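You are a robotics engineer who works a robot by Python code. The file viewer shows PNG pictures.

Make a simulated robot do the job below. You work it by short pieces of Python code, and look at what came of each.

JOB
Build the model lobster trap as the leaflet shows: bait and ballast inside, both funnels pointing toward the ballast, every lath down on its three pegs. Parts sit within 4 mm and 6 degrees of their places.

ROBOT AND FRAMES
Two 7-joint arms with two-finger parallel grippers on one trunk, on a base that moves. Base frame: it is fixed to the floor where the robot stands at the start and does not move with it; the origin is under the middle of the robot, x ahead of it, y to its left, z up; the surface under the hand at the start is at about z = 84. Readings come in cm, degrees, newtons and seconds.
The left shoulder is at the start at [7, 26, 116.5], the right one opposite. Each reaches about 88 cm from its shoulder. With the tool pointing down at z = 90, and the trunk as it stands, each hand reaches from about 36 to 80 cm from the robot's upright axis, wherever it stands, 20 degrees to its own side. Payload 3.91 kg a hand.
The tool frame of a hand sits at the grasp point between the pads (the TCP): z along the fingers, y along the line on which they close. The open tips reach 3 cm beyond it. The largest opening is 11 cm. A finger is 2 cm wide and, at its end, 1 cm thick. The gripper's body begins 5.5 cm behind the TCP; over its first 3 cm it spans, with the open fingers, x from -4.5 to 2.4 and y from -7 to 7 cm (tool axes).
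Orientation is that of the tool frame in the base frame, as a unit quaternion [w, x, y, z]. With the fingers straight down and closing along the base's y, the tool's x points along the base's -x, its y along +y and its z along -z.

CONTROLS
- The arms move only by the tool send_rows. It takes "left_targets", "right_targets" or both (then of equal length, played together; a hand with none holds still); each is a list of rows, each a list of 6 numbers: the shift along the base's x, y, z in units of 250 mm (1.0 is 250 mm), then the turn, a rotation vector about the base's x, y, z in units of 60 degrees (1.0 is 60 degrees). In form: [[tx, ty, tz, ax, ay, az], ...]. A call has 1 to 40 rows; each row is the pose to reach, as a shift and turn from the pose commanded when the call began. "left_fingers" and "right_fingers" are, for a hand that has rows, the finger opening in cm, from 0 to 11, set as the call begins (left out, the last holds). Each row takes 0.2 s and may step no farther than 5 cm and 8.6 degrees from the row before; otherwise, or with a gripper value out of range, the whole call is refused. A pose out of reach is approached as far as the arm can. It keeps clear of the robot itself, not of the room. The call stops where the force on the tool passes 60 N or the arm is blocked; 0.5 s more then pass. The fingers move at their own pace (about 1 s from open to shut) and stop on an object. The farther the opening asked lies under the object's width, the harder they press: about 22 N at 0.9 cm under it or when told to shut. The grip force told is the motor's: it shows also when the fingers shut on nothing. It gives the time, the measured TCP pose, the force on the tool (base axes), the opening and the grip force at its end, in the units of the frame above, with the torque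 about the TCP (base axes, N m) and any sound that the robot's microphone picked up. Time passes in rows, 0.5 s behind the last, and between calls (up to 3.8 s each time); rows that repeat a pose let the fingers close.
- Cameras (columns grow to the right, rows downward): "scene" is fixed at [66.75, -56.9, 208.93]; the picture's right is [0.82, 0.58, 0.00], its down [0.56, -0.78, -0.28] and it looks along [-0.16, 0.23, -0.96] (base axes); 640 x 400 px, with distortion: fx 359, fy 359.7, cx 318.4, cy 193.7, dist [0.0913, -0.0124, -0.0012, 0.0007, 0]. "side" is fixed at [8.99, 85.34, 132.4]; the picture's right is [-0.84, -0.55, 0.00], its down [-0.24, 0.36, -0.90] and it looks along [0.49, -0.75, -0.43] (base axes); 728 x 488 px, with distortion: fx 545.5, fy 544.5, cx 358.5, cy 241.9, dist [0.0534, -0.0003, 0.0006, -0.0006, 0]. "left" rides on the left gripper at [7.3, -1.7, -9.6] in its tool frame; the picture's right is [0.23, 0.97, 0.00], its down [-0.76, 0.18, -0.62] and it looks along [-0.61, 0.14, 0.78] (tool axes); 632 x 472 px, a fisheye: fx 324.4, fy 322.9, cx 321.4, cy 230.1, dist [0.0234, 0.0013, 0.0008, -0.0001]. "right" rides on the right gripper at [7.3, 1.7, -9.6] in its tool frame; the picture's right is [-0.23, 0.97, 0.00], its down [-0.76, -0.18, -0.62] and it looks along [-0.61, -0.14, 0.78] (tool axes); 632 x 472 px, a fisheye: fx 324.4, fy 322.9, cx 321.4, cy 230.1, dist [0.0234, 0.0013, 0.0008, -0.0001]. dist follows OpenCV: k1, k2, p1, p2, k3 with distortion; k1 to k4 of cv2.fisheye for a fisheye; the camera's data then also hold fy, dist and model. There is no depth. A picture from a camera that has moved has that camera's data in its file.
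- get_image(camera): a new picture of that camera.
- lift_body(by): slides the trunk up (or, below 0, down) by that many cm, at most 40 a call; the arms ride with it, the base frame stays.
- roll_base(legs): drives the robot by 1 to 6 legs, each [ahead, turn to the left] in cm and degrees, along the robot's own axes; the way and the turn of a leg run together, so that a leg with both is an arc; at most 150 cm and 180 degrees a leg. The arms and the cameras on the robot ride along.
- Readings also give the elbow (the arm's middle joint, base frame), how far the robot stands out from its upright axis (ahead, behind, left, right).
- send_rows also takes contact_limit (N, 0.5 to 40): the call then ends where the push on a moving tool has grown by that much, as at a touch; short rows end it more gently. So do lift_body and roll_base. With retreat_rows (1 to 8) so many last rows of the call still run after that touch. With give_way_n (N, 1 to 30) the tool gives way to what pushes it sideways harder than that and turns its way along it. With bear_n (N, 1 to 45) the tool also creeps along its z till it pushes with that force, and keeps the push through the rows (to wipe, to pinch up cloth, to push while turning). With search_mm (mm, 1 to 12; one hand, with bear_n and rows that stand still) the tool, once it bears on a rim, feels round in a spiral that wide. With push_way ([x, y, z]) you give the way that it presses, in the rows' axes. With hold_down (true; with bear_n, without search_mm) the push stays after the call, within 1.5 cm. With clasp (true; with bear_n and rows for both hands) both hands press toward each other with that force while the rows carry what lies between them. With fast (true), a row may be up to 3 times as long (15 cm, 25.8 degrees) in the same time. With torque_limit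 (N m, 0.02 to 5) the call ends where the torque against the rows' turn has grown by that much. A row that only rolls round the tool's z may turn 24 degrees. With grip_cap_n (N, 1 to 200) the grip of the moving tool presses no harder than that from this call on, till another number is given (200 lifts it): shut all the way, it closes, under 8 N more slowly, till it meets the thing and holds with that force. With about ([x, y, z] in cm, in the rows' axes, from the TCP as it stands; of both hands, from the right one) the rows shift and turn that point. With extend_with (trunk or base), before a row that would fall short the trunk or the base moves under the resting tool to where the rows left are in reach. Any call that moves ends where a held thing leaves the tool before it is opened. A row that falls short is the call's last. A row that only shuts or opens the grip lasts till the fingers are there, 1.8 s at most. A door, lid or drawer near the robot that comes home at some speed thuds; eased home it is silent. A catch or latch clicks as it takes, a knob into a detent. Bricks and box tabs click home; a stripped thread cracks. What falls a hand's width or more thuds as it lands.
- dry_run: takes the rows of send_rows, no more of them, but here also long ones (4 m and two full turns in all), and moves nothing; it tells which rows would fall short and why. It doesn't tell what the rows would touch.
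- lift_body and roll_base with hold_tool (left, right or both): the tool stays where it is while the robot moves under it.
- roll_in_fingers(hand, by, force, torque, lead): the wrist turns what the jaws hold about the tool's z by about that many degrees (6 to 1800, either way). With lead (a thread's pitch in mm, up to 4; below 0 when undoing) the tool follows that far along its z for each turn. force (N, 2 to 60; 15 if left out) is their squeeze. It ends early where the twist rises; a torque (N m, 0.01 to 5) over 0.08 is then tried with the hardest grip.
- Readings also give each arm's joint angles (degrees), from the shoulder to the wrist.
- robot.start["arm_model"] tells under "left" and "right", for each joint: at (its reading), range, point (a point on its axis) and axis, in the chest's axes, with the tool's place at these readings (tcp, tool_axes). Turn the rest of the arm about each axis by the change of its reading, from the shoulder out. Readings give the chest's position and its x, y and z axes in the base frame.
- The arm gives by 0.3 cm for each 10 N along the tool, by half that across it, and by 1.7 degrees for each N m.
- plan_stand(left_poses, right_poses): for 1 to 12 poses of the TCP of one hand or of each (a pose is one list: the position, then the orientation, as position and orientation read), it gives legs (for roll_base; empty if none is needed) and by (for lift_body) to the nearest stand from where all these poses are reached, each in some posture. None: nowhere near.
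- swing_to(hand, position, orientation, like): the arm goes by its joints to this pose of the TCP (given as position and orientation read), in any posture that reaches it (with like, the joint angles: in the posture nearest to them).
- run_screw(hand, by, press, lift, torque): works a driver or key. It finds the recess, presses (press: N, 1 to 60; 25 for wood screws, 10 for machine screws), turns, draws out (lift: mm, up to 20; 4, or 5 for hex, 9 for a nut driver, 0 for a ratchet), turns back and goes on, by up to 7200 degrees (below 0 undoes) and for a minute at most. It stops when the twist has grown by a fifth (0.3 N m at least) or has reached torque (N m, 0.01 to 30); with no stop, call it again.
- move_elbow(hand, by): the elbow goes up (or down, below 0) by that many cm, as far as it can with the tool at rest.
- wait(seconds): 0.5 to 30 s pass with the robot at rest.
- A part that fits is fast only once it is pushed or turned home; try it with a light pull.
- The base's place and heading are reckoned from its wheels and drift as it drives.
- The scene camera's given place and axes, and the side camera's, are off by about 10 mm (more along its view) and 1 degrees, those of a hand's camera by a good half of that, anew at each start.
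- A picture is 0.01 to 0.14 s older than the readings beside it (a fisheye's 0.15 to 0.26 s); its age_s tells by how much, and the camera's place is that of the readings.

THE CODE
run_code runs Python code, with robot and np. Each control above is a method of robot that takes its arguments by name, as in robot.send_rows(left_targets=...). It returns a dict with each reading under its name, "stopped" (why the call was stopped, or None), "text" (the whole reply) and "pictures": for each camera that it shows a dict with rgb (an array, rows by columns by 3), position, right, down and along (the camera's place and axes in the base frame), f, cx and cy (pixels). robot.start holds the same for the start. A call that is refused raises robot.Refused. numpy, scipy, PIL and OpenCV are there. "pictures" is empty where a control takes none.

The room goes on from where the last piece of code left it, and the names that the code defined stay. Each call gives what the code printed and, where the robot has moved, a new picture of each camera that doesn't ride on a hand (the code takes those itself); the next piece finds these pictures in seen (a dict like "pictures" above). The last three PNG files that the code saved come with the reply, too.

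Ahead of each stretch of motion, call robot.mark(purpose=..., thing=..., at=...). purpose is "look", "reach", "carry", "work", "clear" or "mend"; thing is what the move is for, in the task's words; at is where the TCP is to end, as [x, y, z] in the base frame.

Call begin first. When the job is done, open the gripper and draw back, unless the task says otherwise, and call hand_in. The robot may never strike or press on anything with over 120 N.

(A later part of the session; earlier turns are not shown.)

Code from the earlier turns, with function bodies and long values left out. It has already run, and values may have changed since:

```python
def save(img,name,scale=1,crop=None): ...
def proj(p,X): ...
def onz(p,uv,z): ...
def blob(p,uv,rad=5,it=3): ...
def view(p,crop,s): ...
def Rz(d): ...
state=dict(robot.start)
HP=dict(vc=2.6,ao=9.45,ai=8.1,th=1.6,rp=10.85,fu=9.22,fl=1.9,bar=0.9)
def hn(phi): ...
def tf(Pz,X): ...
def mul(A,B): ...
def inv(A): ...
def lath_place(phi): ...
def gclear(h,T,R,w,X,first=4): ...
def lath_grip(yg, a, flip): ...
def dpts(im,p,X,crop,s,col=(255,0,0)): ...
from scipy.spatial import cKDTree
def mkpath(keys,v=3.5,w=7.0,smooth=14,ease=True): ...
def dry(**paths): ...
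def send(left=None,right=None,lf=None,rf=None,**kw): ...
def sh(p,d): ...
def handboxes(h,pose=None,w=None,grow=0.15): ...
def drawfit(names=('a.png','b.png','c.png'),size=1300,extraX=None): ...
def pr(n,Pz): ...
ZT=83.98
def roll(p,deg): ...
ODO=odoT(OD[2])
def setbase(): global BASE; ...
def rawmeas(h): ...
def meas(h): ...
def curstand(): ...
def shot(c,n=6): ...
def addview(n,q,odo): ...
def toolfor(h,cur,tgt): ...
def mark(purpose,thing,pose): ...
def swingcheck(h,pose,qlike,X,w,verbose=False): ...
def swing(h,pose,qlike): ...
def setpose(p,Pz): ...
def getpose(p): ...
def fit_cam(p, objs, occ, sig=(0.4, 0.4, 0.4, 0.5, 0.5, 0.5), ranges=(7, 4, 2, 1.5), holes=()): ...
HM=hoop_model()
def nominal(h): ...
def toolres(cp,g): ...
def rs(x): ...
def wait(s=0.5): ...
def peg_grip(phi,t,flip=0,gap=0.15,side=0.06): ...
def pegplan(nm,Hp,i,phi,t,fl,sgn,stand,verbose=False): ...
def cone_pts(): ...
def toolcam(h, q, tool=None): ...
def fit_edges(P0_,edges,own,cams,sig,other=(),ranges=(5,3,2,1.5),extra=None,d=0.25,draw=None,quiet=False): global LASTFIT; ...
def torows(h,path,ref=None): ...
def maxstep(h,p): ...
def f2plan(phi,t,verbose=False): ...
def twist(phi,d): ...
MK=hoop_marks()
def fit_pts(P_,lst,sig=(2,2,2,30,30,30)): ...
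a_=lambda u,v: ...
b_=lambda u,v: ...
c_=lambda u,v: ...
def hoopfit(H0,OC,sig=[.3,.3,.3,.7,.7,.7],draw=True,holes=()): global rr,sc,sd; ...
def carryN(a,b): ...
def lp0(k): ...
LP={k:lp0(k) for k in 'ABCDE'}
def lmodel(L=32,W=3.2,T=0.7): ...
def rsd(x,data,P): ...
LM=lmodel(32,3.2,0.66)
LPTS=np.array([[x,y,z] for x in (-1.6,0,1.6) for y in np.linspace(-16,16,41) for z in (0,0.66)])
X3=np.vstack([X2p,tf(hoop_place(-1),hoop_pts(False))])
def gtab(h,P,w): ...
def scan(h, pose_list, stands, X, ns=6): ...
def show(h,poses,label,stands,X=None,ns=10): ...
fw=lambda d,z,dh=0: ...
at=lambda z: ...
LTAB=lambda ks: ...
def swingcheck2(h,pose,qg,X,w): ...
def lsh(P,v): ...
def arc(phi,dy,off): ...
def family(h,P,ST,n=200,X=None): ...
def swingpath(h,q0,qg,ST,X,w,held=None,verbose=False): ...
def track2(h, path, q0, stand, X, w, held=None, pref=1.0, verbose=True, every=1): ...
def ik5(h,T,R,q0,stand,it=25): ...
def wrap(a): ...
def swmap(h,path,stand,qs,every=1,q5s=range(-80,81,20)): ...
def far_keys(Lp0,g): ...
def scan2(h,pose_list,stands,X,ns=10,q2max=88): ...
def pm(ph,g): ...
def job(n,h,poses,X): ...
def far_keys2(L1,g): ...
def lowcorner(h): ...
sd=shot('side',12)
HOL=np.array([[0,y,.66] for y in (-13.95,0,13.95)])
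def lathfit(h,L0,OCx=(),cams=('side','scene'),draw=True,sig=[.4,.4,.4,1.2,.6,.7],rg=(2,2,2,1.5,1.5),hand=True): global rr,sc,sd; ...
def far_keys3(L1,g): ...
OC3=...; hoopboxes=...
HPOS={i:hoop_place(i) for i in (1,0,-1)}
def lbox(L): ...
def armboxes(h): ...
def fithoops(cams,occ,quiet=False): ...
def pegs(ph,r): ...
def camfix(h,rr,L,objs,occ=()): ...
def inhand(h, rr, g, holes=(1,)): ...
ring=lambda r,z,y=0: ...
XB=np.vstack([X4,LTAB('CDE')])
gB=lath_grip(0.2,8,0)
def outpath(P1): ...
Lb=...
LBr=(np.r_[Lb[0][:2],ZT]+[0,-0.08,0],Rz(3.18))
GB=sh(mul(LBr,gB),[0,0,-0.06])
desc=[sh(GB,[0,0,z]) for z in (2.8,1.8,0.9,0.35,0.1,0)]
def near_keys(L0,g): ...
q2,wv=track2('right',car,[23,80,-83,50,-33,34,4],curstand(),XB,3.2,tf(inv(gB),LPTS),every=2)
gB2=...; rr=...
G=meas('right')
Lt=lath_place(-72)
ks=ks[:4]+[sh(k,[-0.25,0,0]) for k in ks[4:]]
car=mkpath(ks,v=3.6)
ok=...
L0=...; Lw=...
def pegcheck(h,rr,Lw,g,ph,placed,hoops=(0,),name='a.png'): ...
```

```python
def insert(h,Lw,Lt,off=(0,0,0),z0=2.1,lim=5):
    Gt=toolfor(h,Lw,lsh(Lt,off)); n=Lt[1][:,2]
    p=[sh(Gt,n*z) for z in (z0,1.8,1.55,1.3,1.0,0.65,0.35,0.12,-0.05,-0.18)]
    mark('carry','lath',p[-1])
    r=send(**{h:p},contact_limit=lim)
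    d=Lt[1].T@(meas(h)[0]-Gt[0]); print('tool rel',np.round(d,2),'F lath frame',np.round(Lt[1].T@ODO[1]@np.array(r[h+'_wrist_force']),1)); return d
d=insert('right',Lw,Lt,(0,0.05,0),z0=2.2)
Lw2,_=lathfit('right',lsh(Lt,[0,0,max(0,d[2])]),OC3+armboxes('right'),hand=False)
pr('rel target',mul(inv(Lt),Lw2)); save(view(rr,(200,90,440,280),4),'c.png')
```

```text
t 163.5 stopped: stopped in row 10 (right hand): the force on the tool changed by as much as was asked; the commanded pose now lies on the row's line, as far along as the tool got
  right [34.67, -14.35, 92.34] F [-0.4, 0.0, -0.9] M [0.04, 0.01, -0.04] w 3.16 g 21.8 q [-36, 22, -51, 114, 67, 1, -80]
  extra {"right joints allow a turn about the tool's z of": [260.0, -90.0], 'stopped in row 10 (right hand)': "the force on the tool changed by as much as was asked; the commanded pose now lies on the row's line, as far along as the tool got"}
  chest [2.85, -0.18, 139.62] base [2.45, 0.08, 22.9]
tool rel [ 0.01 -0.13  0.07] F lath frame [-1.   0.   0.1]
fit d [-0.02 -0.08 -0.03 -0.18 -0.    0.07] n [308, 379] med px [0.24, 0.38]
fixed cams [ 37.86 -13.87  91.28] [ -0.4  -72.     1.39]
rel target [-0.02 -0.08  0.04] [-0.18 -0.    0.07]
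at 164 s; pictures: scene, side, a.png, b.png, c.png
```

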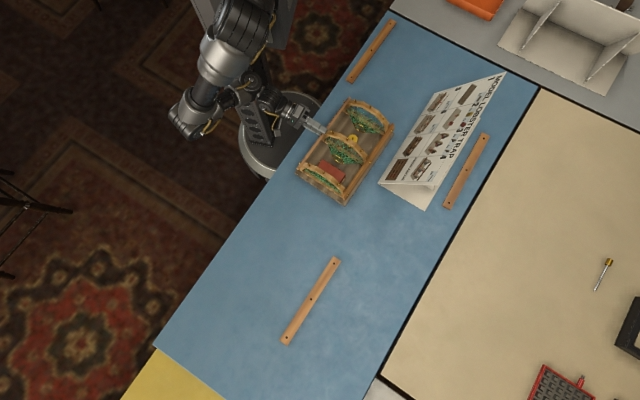

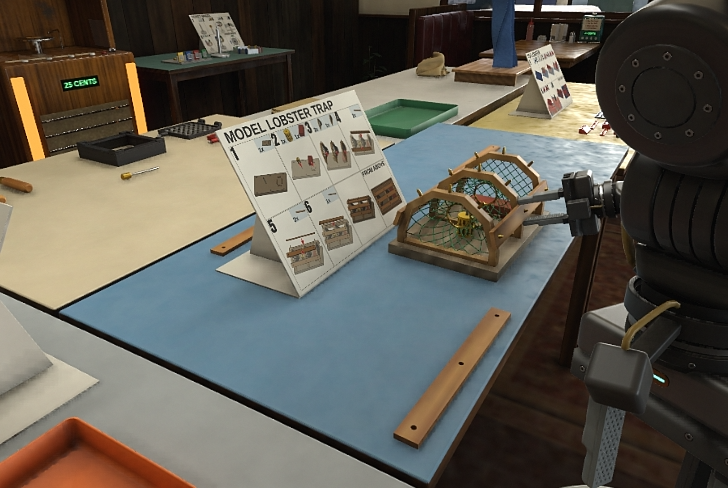

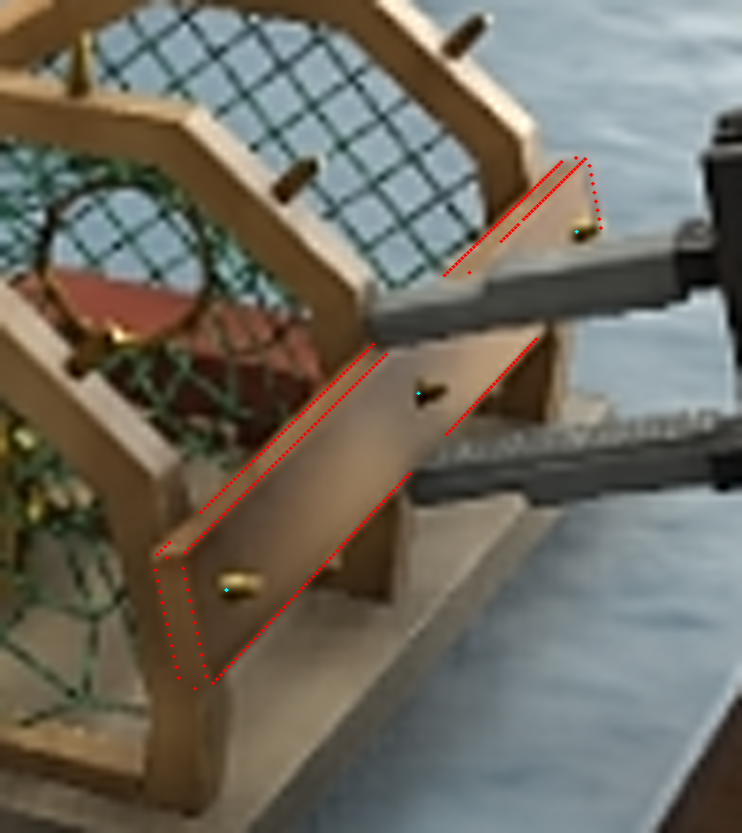

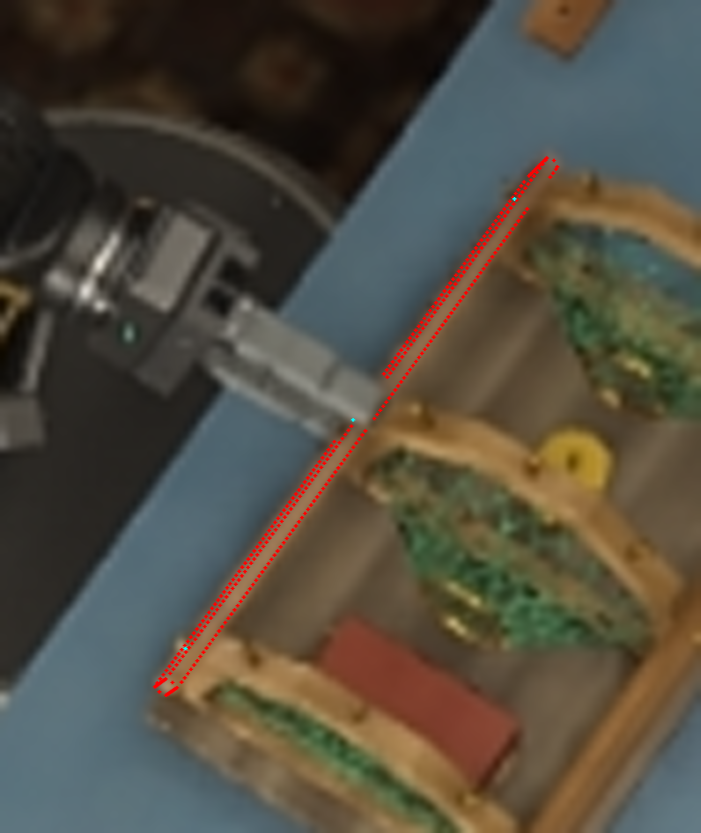

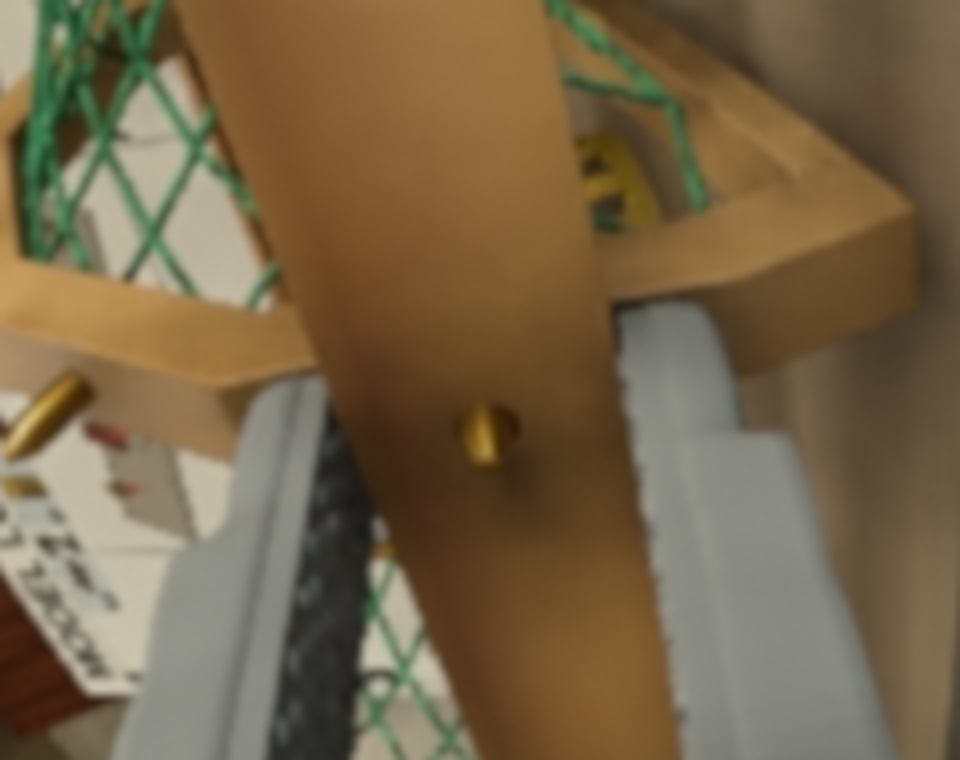

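```python
X5=np.vstack([X3,tf(lath_place(72),LPTS),tf(lath_place(-72),LPTS)]); XD=np.vstack([X5,LTAB('CE')])
ST=curstand(); GL=meas('left'); pr('left',GL); print(np.round(GL[1],2),state['left_joint angles'])
def d_keys(L0,g,ph=-36):
    ks=[L0,sh(L0,[0,0,3]),(np.array([33.,21.,94.]),lath_place(-10)[1]),(np.array([36.5,8.,99.5]),lath_place(-28)[1]),arc(-37,5,4.2),arc(-36,0,2.4)]
    return [mul(k,g) for k in ks]
for yg,a,fl in ((0,-30,1),(0.5,-35,1),(1,-40,1),(0.5,-35,0),(1,-40,0)):
    g=lath_grip(yg,a,fl); GD=mul(LP['D'],g); print(yg,a,fl,'table',round(gtab('left',GD,4.8),1),'grip clr',np.round(gclear('left',*mul(lath_place(-36),g),4.2,X5,2),1))
    app=mkpath([GL,sh(GD,[-3,3,8]),sh(GD,[0,0,3.5])],v=4.0,w=7.5)
    q,wv=track2('left',app+[GD],state['left_joint angles'],ST,XD,4.8,pref=0.3,verbose=False); print('  ',len(app),np.round(q),wv)
    car=mkpath(d_keys(LP['D'],g),v=4.0)
    q2,wv=track2('left',car,q,ST,XD,3.2,tf(inv(g),LPTS),pref=0.3,verbose=False); print('  ',len(car),np.round(q2),wv)
    dry(left=app[1::2]+[GD]+car+[mul(lath_place(-36),g)])
```

```text
left [  7.52  54.16 102.87] [-175.67   -3.27   60.2 ]
[[ 0.5   0.87 -0.04]
 [ 0.87 -0.49  0.09]
 [ 0.06 -0.08 -1.  ]] [98.6, 83.0, -129.1, 135.0, -71.1, -24.1, -4.1]
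0 -30 1 table 2.4 grip clr [2.8 2.8 7.1 8.3 4.5 9.7]
   11 [ 42.  36. -73.  94. -64. -10.  19.] [ 0.   9.5 14.5 25.6 22.3 99. ]
   14 [ 20.  -9. -78. 100. -15. -69. -22.] [ 0.  13.7 13.1  6.9  6.3  0.9]
DRY every row is in reach
0.5 -35 1 table 2.2 grip clr [3.1 2.7 6.6 8.6 3.5 8.5]
   11 [ 38.  36. -67.  90. -66.  -6.  13.] [ 0.   9.7 13.5 25.7 23.2 99. ]
   14 [ 22.  -7. -75. 101. -24. -62. -13.] [ 0.  16.2 11.6  5.8  7.8  0.9]
DRY every row is in reach
1 -40 1 table 2.1 grip clr [3.4 2.6 6.1 9.  2.7 7.3]
   11 [ 38.  37. -68.  86. -64.   2.   9.] [ 0.  10.  12.4 26.  23.8 99. ]
   14 [ 23.  -4. -74. 102. -29. -54. -10.] [ 0.  18.2 11.5  4.9  9.4  0.9]
DRY every row is in reach
0.5 -35 0 table 2.2 grip clr [ 2.7  3.1  6.6  6.1 11.4  8.5]
   23 [  59.   38. -106.   94.  -39.    5. -154.] [ 0.   7.2 13.5 25.7 21.  99. ]
   14 [  51.   -9. -103.  101.  -24.  -55. -152.] [ 0.  13.9 14.5  7.5  7.8  0.9]
DRY every row is in reach
1 -40 0 table 2.1 grip clr [ 2.6  3.4  6.1  5.  11.8  7.3]
   23 [  64.   37. -116.   91.  -29.   14. -153.] [ 0.   7.6 12.4 26.  21.8 99. ]
   14 [  56.   -7. -108.  102.  -15.  -48. -153.] [ 0.  14.  13.4  6.5  9.4  0.9]
DRY every row is in reach
at 164 s; pictures: scene, side
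```

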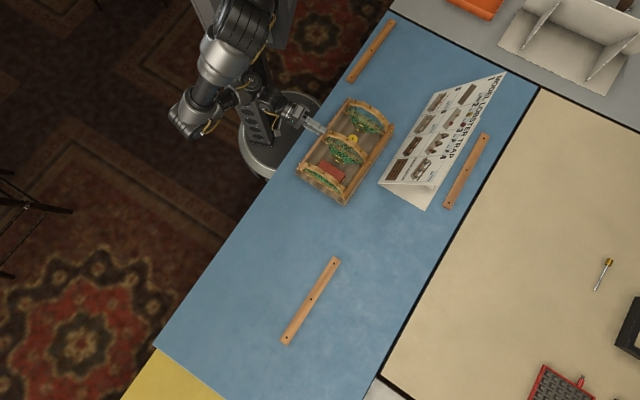

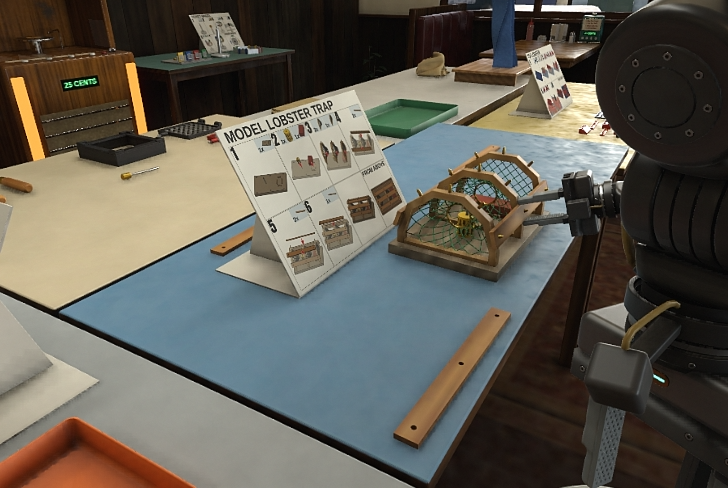

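```python
gD=lath_grip(-0.2,-30,1); GD=mul(LP['D'],gD)
app=mkpath([GL,sh(GD,[-3,3,8]),sh(GD,[0,0,3.5])],v=4.0,w=7.5)
G=meas('right'); n=Lt[1][:,2]
park=(np.array([30.,-42.,98.]),mul(lath_place(-40),gB2)[1])
ret=mkpath([G,sh(G,n*2.6),sh(G,n*4+[0,-6,1]),park],v=4.0); print(len(ret),len(app))
q,wv=track2('right',ret,state['right_joint angles'],ST,X5,4.2,every=3); print(wv,[round(min(gclear('right',*p,4.2,X5,0)),1) for p in ret])
m=max(len(ret),len(app)); ret+= [ret[-1]]*(m-len(ret)); app+=[app[-1]]*(m-len(app))
if dry(left=app,right=ret):
    mark('clear','lath',park)
    r=send(right=[sh(G,n*0.05)],rf=4.2)
    r=send(right=ret[:2])
    mark('reach','lath',app[-1])
    r=send(left=app,right=ret[2:],lf=4.8); wait()
    ll=shot('left')
    Ld=fit_edges(LP['D'],*LM,[toolcam('left',ll)],[.4,.4,.2,.5,.5,1.0],handboxes('left'),ranges=(10,6,4,2,1.5)); pr('D in hand cam',Ld); pr('D',LP['D'])
    drawfit(names=('a.png',),size=1000,extraX=tf(Ld,HOL))
    rr=shot('right'); save(rr['rgb'],'b.png',1.5)
```

```text
10 11
   0 [ 33.1 -14.2  92.9] [-41  19 -46 116  62   4 -82] e0.0 m22 arm9.6 grip9.1 chest13.5 held99.0 [  3. -40. 111.]
   3 [ 30.7 -24.2  95.2] [-50  36 -49 124  70   1 -72] e0.0 m14 arm13.8 grip12.0 chest12.1 held99.0 [  7. -49. 117.]
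   6 [ 30.3 -34.9  96.9] [-58  61 -52 130  76 -10 -52] e0.0 m8 arm19.8 grip14.7 chest16.5 held99.0 [ 17. -57. 127.]
   9 [ 30. -42.  98.] [-52  79 -73 127  82 -13 -31] e0.0 m2 arm23.2 grip17.7 chest23.3 held99.0 [ 27. -58. 133.]
[ 0.   2.   9.6  9.1 12.1 99. ] [1.4, 3.2, 4.1, 4.6, 4.6, 5.3, 6.7, 9.3, 11.4, 12.3]
DRY every row is in reach
t 164.3 stopped: None
  right [34.68, -14.33, 92.34] F [-0.2, -0.3, 0.1] M [0.02, -0.01, -0.03] w 4.14 g 0.0 q [-36, 22, -51, 114, 67, 1, -80]
  extra {"right joints allow a turn about the tool's z of": [260.0, -90.0]}
  chest [2.85, -0.18, 139.63] base [2.45, 0.08, 22.9]
t 165.8 stopped: None
  right [31.25, -17.65, 93.93] F [-0.2, -0.3, -0.5] M [-0.01, -0.01, 0.0] w 4.14 g 0.0 q [-42, 25, -51, 118, 69, 6, -79]
  extra {"right joints allow a turn about the tool's z of": [250.0, -90.0]}
  chest [2.88, -0.22, 139.63] base [2.45, 0.08, 22.9]
t 169.1 stopped: None
  left [31.38, 28.47, 90.69] F [-1.3, 0.4, -0.3] M [-0.02, 0.02, 0.03] w 4.74 g 0.0 q [68, 36, -114, 103, -38, -2, 36]
  right [29.87, -42.37, 98.11] F [-0.2, 0.2, 0.2] M [0.02, -0.02, -0.02] w 4.14 g 0.1 q [-67, 78, -53, 127, 76, -13, -32]
  extra {"left joints allow a turn about the tool's z of": [220.0, -140.0], "right joints allow a turn about the tool's z of": [200.0, -140.0]}
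  chest [2.88, -0.15, 139.74] base [2.45, 0.08, 22.9]
fit d [-0.31 -0.16  0.06  0.07  0.24 -0.1 ] n [282] med px [0.13]
D in hand cam [30.8  27.49 84.04] [0.07 0.24 1.05]
D [31.11 27.66 83.98] [0.   0.   1.15]
at 170 s; pictures: scene, side, a.png, b.png
```

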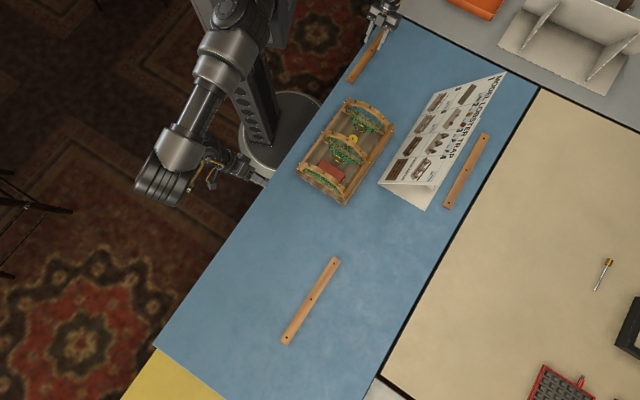

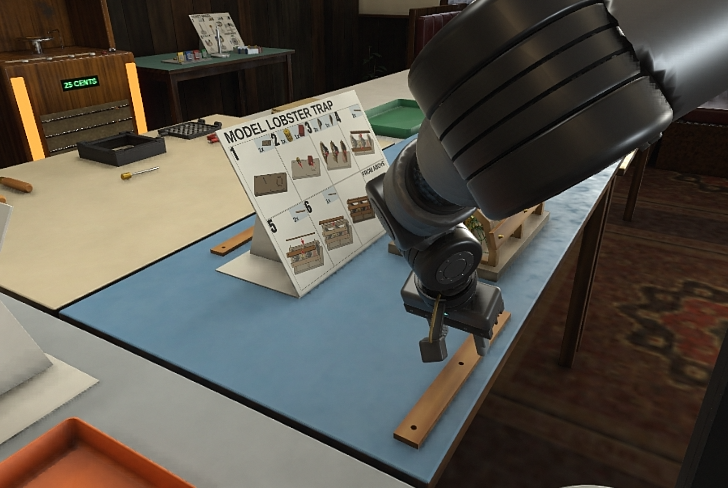

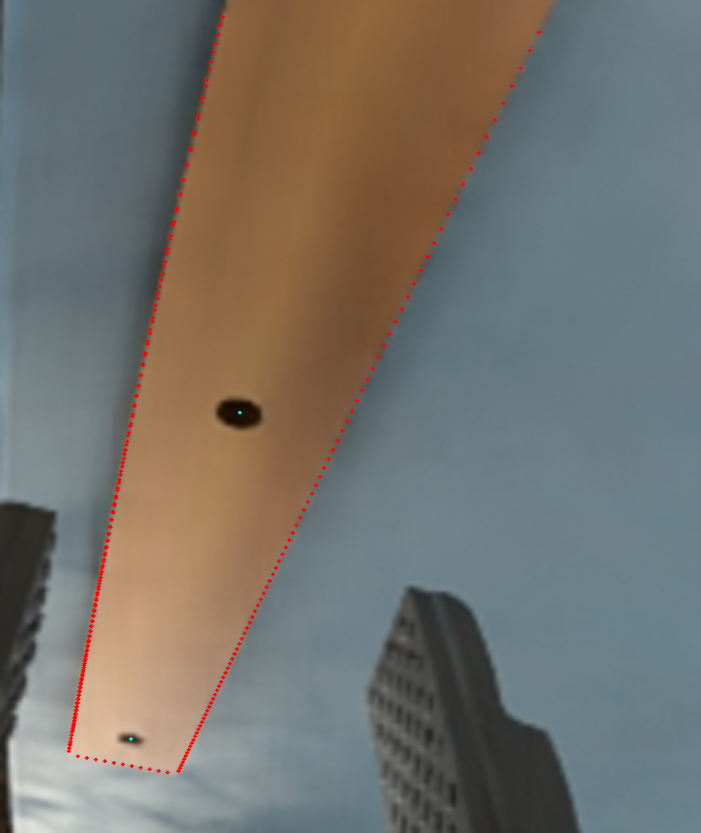

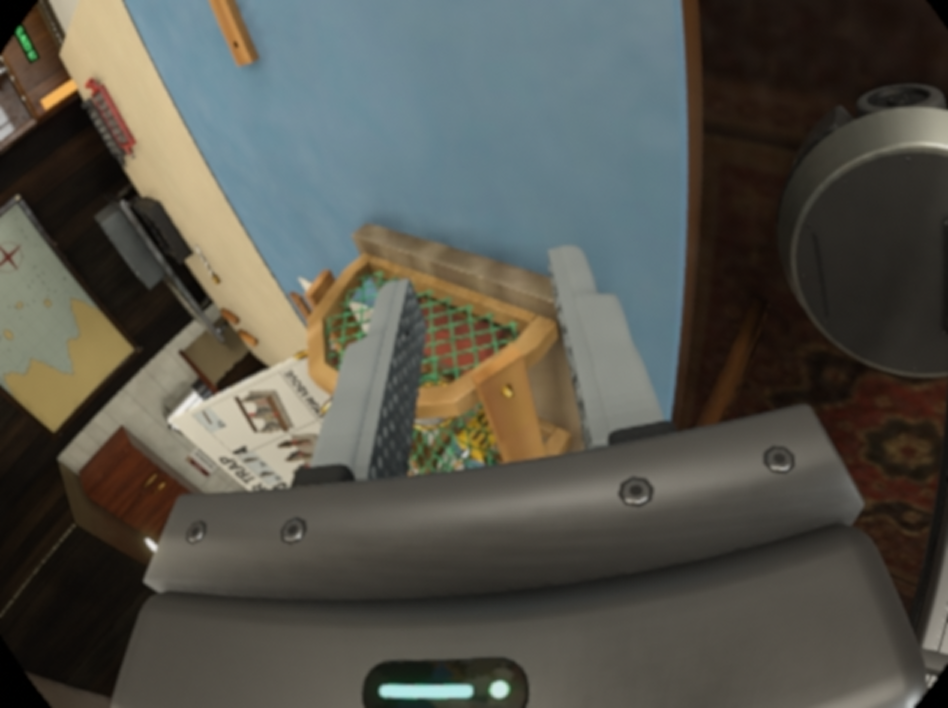

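```python
LDr=(np.r_[Ld[0][:2],ZT],Rz(1.1)); GD=sh(mul(LDr,gD),[0,0,-0.04])
desc=[sh(GD,[0,0,z]) for z in (2.8,1.8,0.9,0.35,0.1,0)]
car=mkpath(d_keys(LDr,gD),v=3.6)
if dry(left=desc+car+[mul(lath_place(-36),gD)]):
    mark('reach','lath',GD)
    r=send(left=desc,contact_limit=3); print('low corner',lowcorner('left'))
    if lowcorner('left')<84.2 and abs(r['left_wrist_force'][2])<4:
        r=send(left=[meas('left')],lf=0); wait(); ll=shot('left'); G=meas('left'); print('low corner',lowcorner('left'))
        gD2=inhand('left',ll,mul(inv(LDr),G),holes=(1,)); pr('grip',gD2); pr('by readings',mul(inv(LDr),G))
        drawfit(names=('a.png',),size=1000,extraX=tf(inv(gD2),HOL))
```

```text
DRY every row is in reach
t 171.5 stopped: None
  left [31.32, 28.6, 87.14] F [-0.5, 0.2, 0.2] M [0.02, -0.03, -0.01] w 4.74 g 0.0 q [64, 35, -114, 97, -36, 0, 32]
  extra {"left joints allow a turn about the tool's z of": [210.0, -150.0]}
  chest [2.9, -0.15, 139.73] base [2.45, 0.08, 22.9]
low corner 84.04
t 172.2 stopped: None
  left [31.34, 28.59, 87.13] F [-0.2, 0.5, 0.1] M [0.05, -0.02, 0.03] w 3.15 g 22.1 q [64, 35, -114, 97, -36, 0, 32]
  extra {'left_mean force': [0.21, 0.2, 0.1], 'right_mean force': [0.03, 0.15, -0.07], "left joints allow a turn about the tool's z of": [210.0, -150.0]}
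  chest [2.9, -0.15, 139.74] base [2.45, 0.08, 22.9]
low corner 84.03
fit d [ 0.1   0.07 -0.    0.04  0.03 -0.11] n [157] med px [0.11]
grip [-0.01  1.4   3.15] [-179.92   30.37   90.12]
by readings [0.1  1.47 3.15] [-179.88   30.33   90.03]
at 173 s; pictures: scene, side, a.png
```

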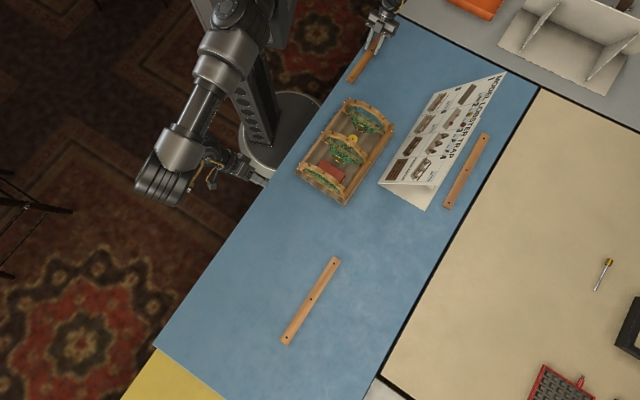

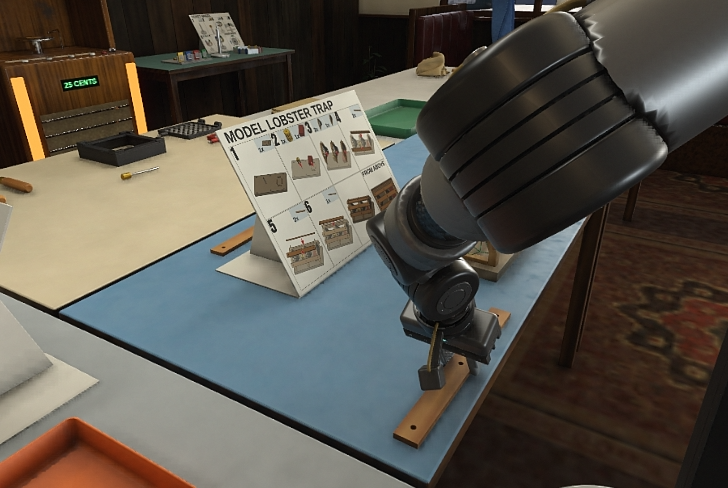

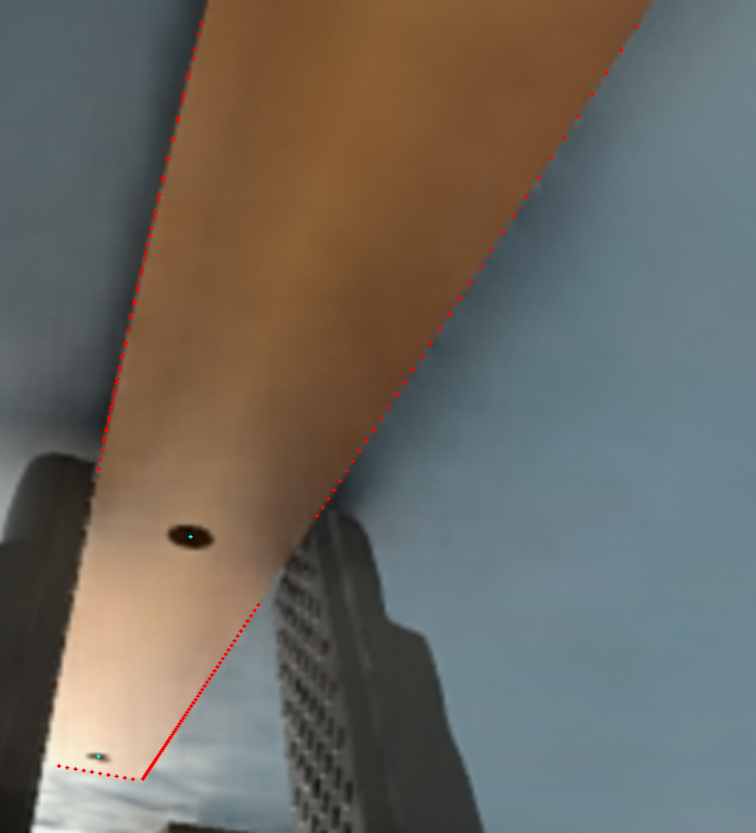

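```python
G=meas('left'); L0=mul(G,inv(gD2)); Lt=lath_place(-36)
ks=d_keys(L0,gD2); ks=ks[:3]+[sh(k,[-0.15,-0.05,0]) for k in ks[3:]]
car=mkpath(ks,v=3.6); tr=cKDTree(X5); print([round(tr.query(tf(mul(p,inv(gD2)),LPTS))[0].min(),1) for p in car])
if dry(left=car+[mul(Lt,gD2)]):
    mark('carry','lath',car[-1])
    r=send(left=car); wait()
    L0=mul(meas('left'),inv(gD2)); pr('expected',mul(inv(Lt),L0))
    ll=shot('left'); gD3=inhand('left',ll,gD2); pr('grip',gD3)
    Lw,_=lathfit('left',sh(L0,[0.15,0.05,0]),OC3+armboxes('left'),hand=False)
    pr('rel target',mul(inv(Lt),Lw))
    pegcheck('left',ll,Lw,gD2,-36,[lath_place(72),lath_place(-72)],hoops=(0,-1),name='c.png')
```

```text
[np.float64(9.5), np.float64(8.3), np.float64(6.2), np.float64(4.2), np.float64(3.1), np.float64(3.5), np.float64(3.4), np.float64(3.5), np.float64(3.6), np.float64(3.5), np.float64(3.3), np.float64(3.2), np.float64(2.9), np.float64(2.1), np.float64(1.4), np.float64(1.0)]
DRY every row is in reach
t 176.4 stopped: None
  left [37.82, -12.88, 100.55] F [0.0, 0.9, -1.1] M [-0.02, 0.0, -0.03] w 3.15 g 21.4 q [60, -16, -109, 100, -32, -57, 48]
  extra {"left joints allow a turn about the tool's z of": [230.0, -90.0]}
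  chest [2.85, -0.15, 139.75] base [2.45, 0.08, 22.9]
expected [-0.16 -0.07  2.49] [ 0.08  0.22 -0.09]
fit d [ 0.01 -0.    0.   -0.08  0.01  0.01] n [155] med px [0.15]
grip [-0.02  1.4   3.15] [-179.92   30.29   90.11]
fit d [ 0.01  0.13 -0.14 -0.02  0.08 -0.01] n [187, 358] med px [0.17, 0.21]
fixed cams [ 39.99 -13.63  97.84] [  0.14 -35.7    1.03]
rel target [-0.02  0.11  2.27] [ 0.06  0.3  -0.1 ]
fit d [ 0.03 -0.09  0.1   0.04 -0.01 -0.06] n [229] med px [0.35]
hoop 0 peg tip in the lath frame [ 0.03 -0.19 -0.9 ] fixed cams say [ 0.04 -0.09 -0.81]
fit d [ 0.01 -0.13  0.09  0.01 -0.01 -0.01] n [104] med px [0.3]
hoop -1 peg tip in the lath frame [ -0.01 -14.17  -0.88] fixed cams say [  0.06 -14.08  -0.77]
at 177 s; pictures: scene, side, a.png, b.png, c.png
```

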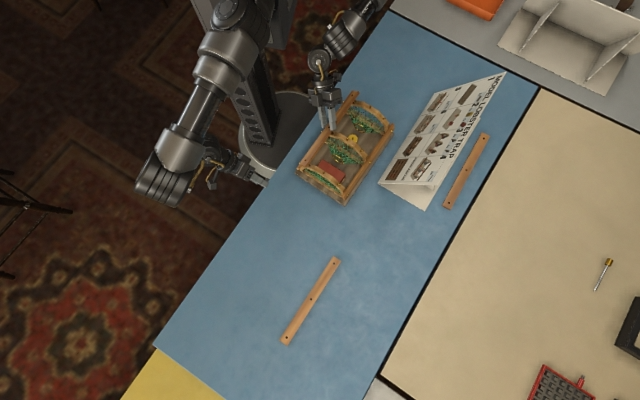

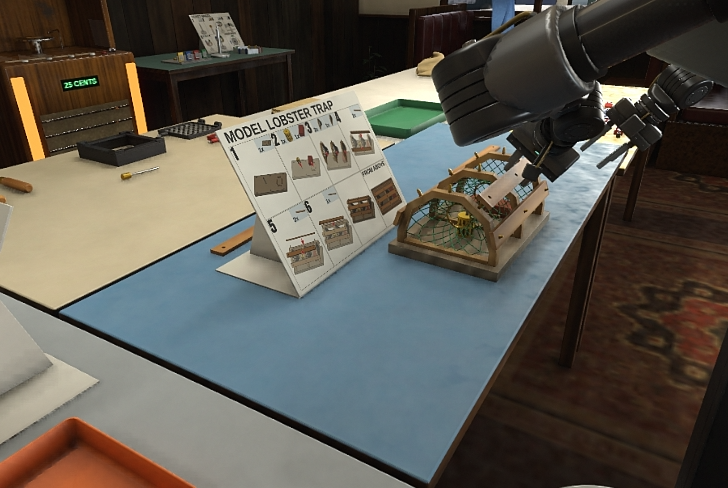

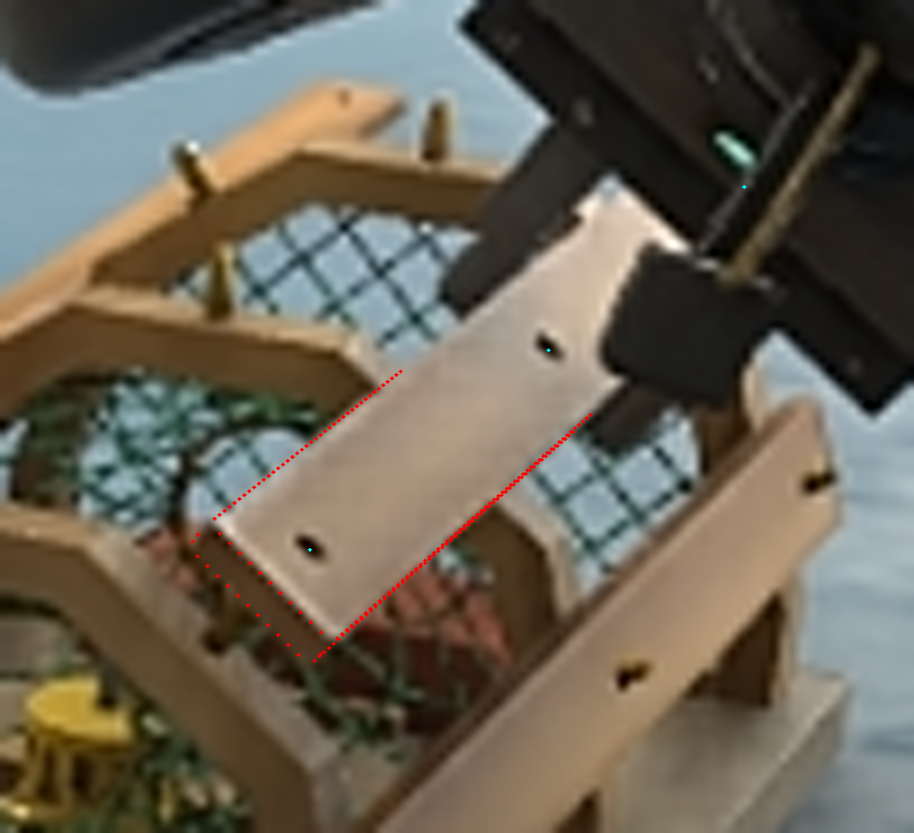

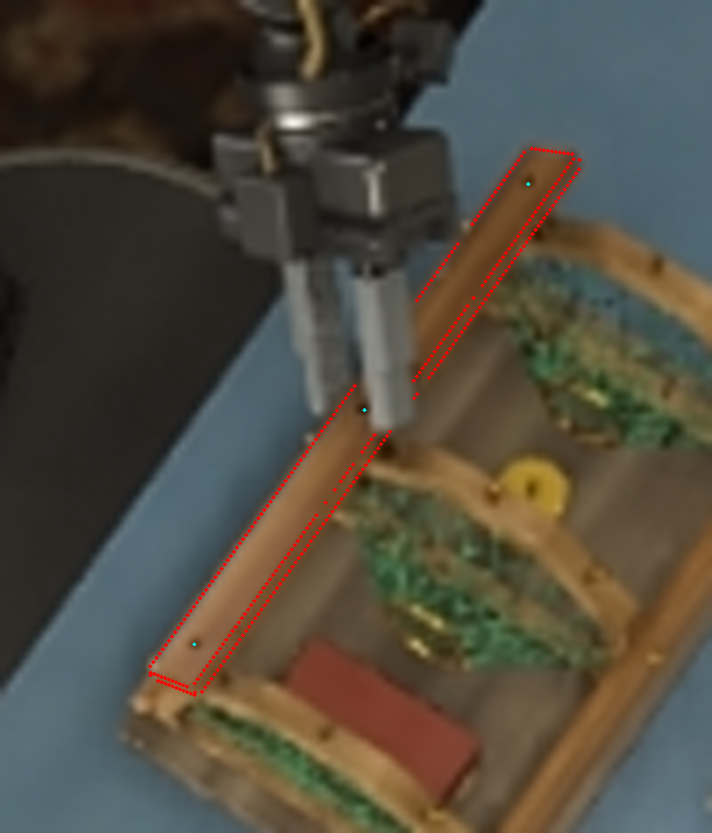

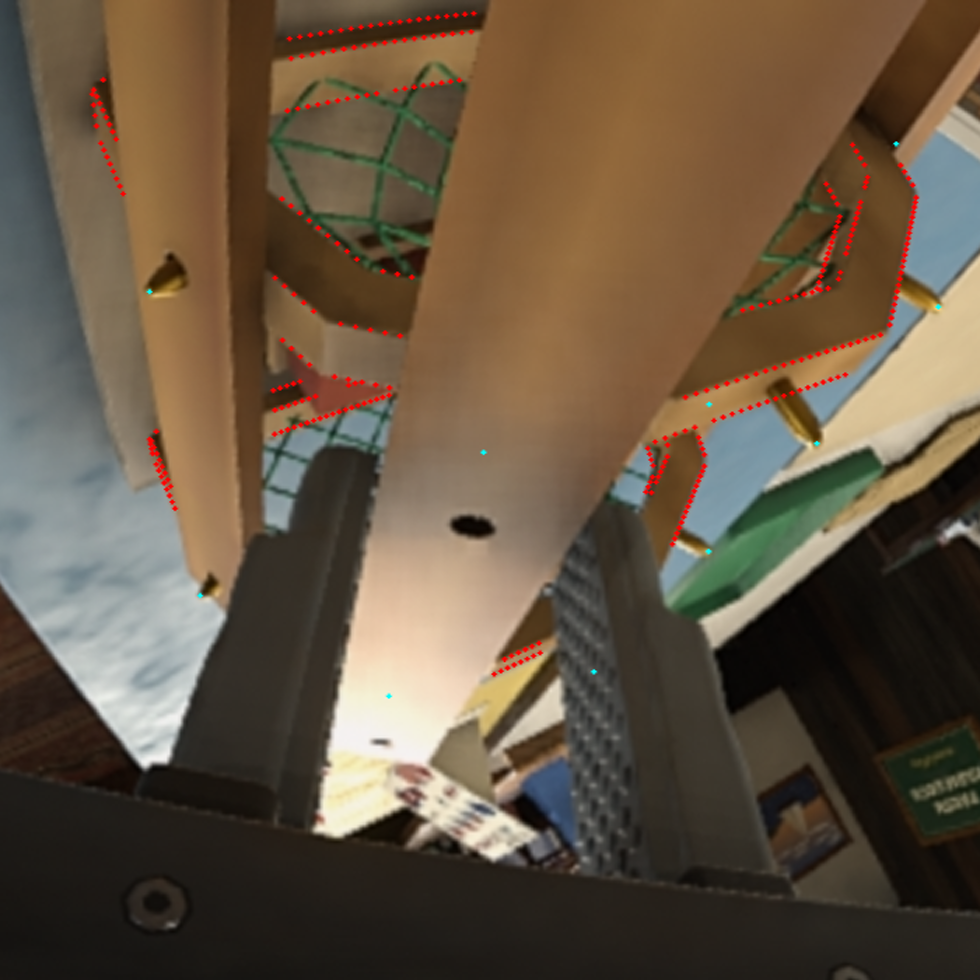

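```python
d=insert('left',Lw,Lt,(0,-0.04,-0.03),z0=2.05)
Lw2,_=lathfit('left',lsh(Lt,[0,0,max(0,d[2])]),OC3+armboxes('left'),hand=False)
pr('rel target',mul(inv(Lt),Lw2)); save(view(rr,(150,100,480,340),3),'c.png')
```

```text
t 179.1 stopped: None
  left [39.2, -13.0, 98.78] F [-1.4, 1.7, 3.6] M [0.05, 0.01, -0.07] w 3.15 g 21.9 q [58, -16, -110, 95, -25, -54, 40]
  extra {"left joints allow a turn about the tool's z of": [230.0, -80.0]}
  chest [2.8, -0.19, 139.68] base [2.45, 0.08, 22.9]
tool rel [0.08 0.04 0.11] F lath frame [1.  1.7 3.7]
fit d [ 0.01 -0.01 -0.06  0.03 -0.02  0.14] n [174, 350] med px [0.12, 0.36]
fixed cams [ 41.32 -13.72  96.07] [ -0.07 -36.02   1.32]
rel target [ 0.01 -0.01  0.05] [ 0.03 -0.02  0.14]
at 179 s; pictures: scene, side, a.png, b.png, c.png
```

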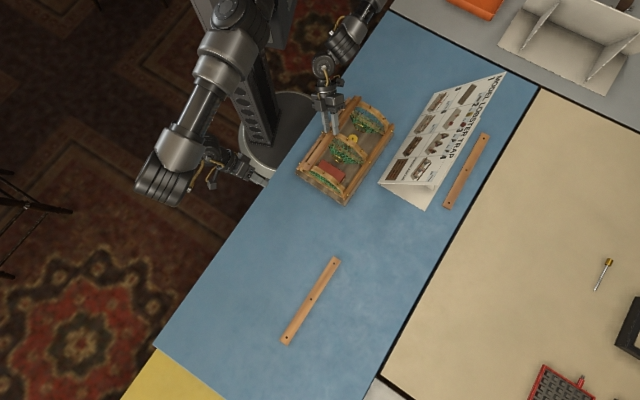

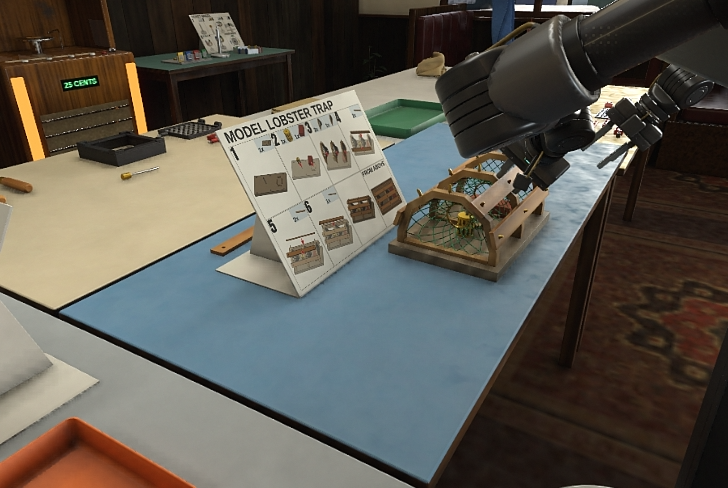

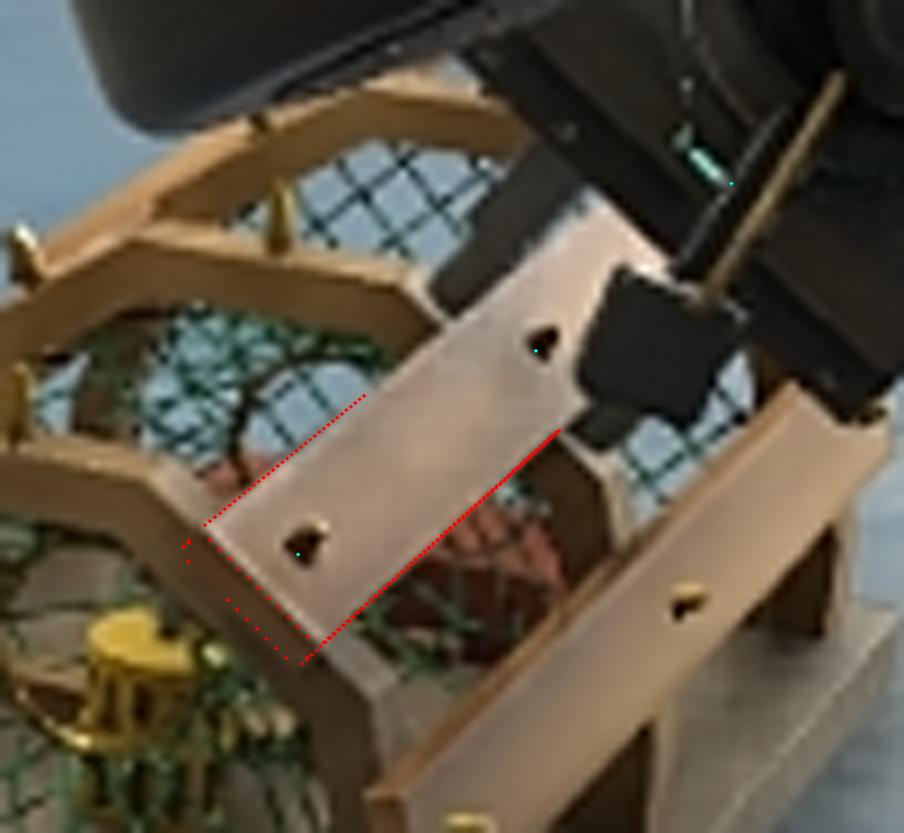

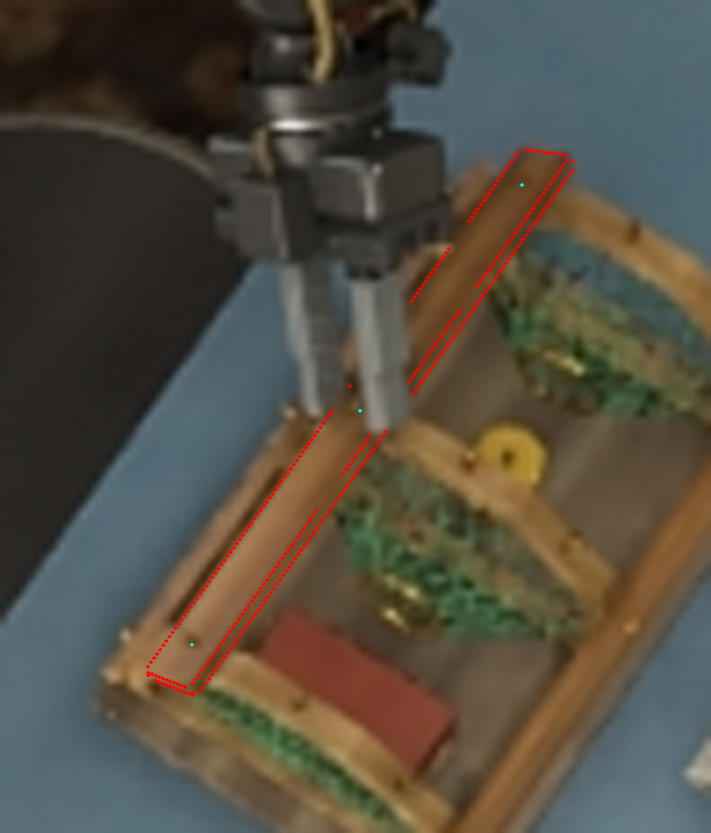

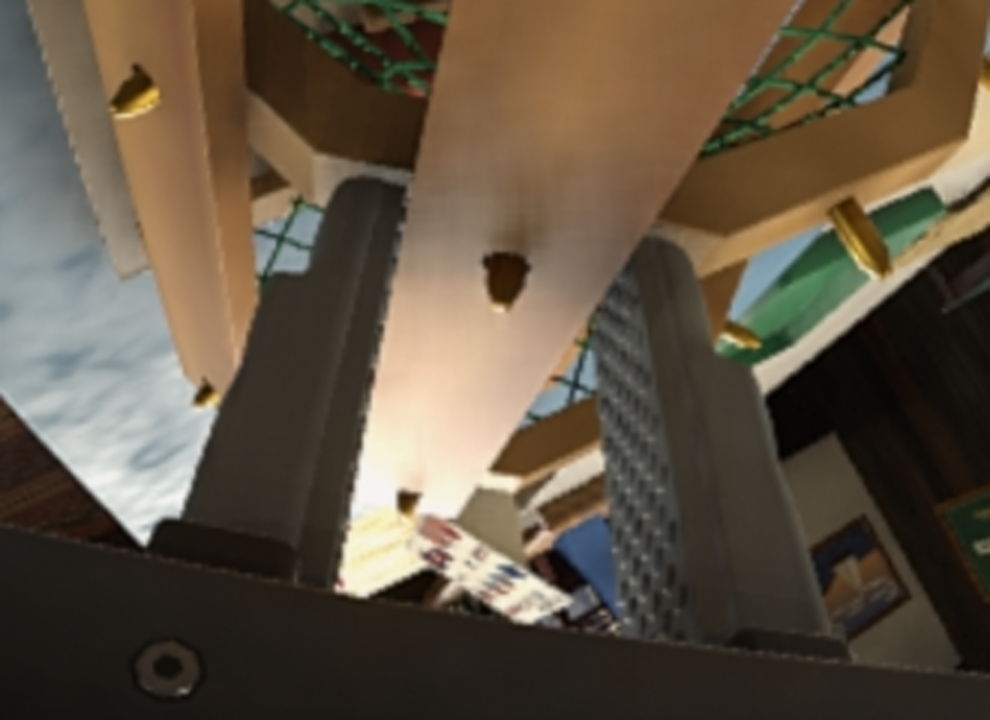

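```python
cs=curstand(); print(np.round(cs,1))
X6=np.vstack([X5,tf(lath_place(-36),LPTS)])
L2=[(d,dh,z) for d in (16,17.5,19) for dh in (-41,-45,-49) for z in (135,139.7)]
S=[fw(d,z,dh) for d,dh,z in L2]; tab={}
for fl in (0,1):
    g=lath_grip(0,0,fl)
    tab['E f%d'%fl]=scan2('left',[mul(LP['E'],g)],S,X6,16,q2max=120); tab['Eup%d'%fl]=scan2('left',[sh(mul(LP['E'],g),[0,0,29])],S,X6,16,q2max=120); tab['f36_%d'%fl]=scan2('left',pm(36,g),S,X6,16,q2max=120)
for yg,a in ((0,0),(2,-8)):
    g=lath_grip(yg,a,0)
    tab['C%d'%a]=scan2('right',[mul(LP['C'],g)],S,X6,16); tab['top%d'%a]=scan2('right',pm(0,g),S,X6,16)
print(' '*34,*['%7s'%k for k in tab])
for i,s in enumerate(S): print('%-14s%-20s'%(str(L2[i][:2]),str(tuple(np.round(s).astype(int).tolist()))),*['%7d'%round(tab[k][i]) for k in tab])
print('leg',onz(sd,[568,366],0) if True else '')
```

```text
[  2.7  -0.2  23.5 139.7]
                                      E f0    Eup0   f36_0    E f1    Eup1   f36_1      C0    top0     C-8   top-8
(16, -41)     (19, 1, -17, 135)         13      13      23      14      12      21      23      12      30      10
(16, -41)     (19, 1, -17, 140)         12      14      22      12      12      20     -99      16      27      10
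(16, -45)     (19, 0, -21, 135)         16      12      23      16      11      22      17      16      30       6
(16, -45)     (19, 0, -21, 140)         15      13      23      16      12      21     -99      16      27       6
(16, -49)     (19, 0, -25, 135)         17      10      25      17      10      22     -99      13      30       3
(16, -49)     (19, 0, -25, 140)         17      12      23      17      11      22     -99      14     -99       3
(17.5, -41)   (20, 1, -17, 135)         15      13      23      15      12      21      30       9      30       9
(17.5, -41)   (20, 1, -17, 140)         15      14      22      15      13      20      18      14      30       9
(17.5, -45)   (20, 0, -21, 135)         17      12      24      17      11      22      24      13      30       6
(17.5, -45)   (20, 0, -21, 140)         17      13      23      15      12      21     -99      16      30       6
(17.5, -49)   (20, 0, -25, 135)         19      11      24      19      10      22      17      13      30       2
(17.5, -49)   (20, 0, -25, 140)         19      12      24      19      11      22     -99      13      22       2
(19, -41)     (22, 1, -17, 135)         17      13      23      17      13      22      30       7      30       8
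(19, -41)     (22, 1, -17, 140)         16      14      22      17      13      21      26      11      30       8
(19, -45)     (22, 0, -21, 135)         19      12      25      18      12      22      29      10      19       5
(19, -45)     (22, 0, -21, 140)         19      13      23      19      13      22      18      15      30       5
(19, -49)     (22, 0, -25, 135)         19      11      25      19      10      23      22      12      30       2
(19, -49)     (22, 0, -25, 140)         19      12      24      19      11      22     -99      12      30       2
leg [[ 36.5  -96.27   0.  ]]
at 179 s; pictures: none, as the robot has not moved
```

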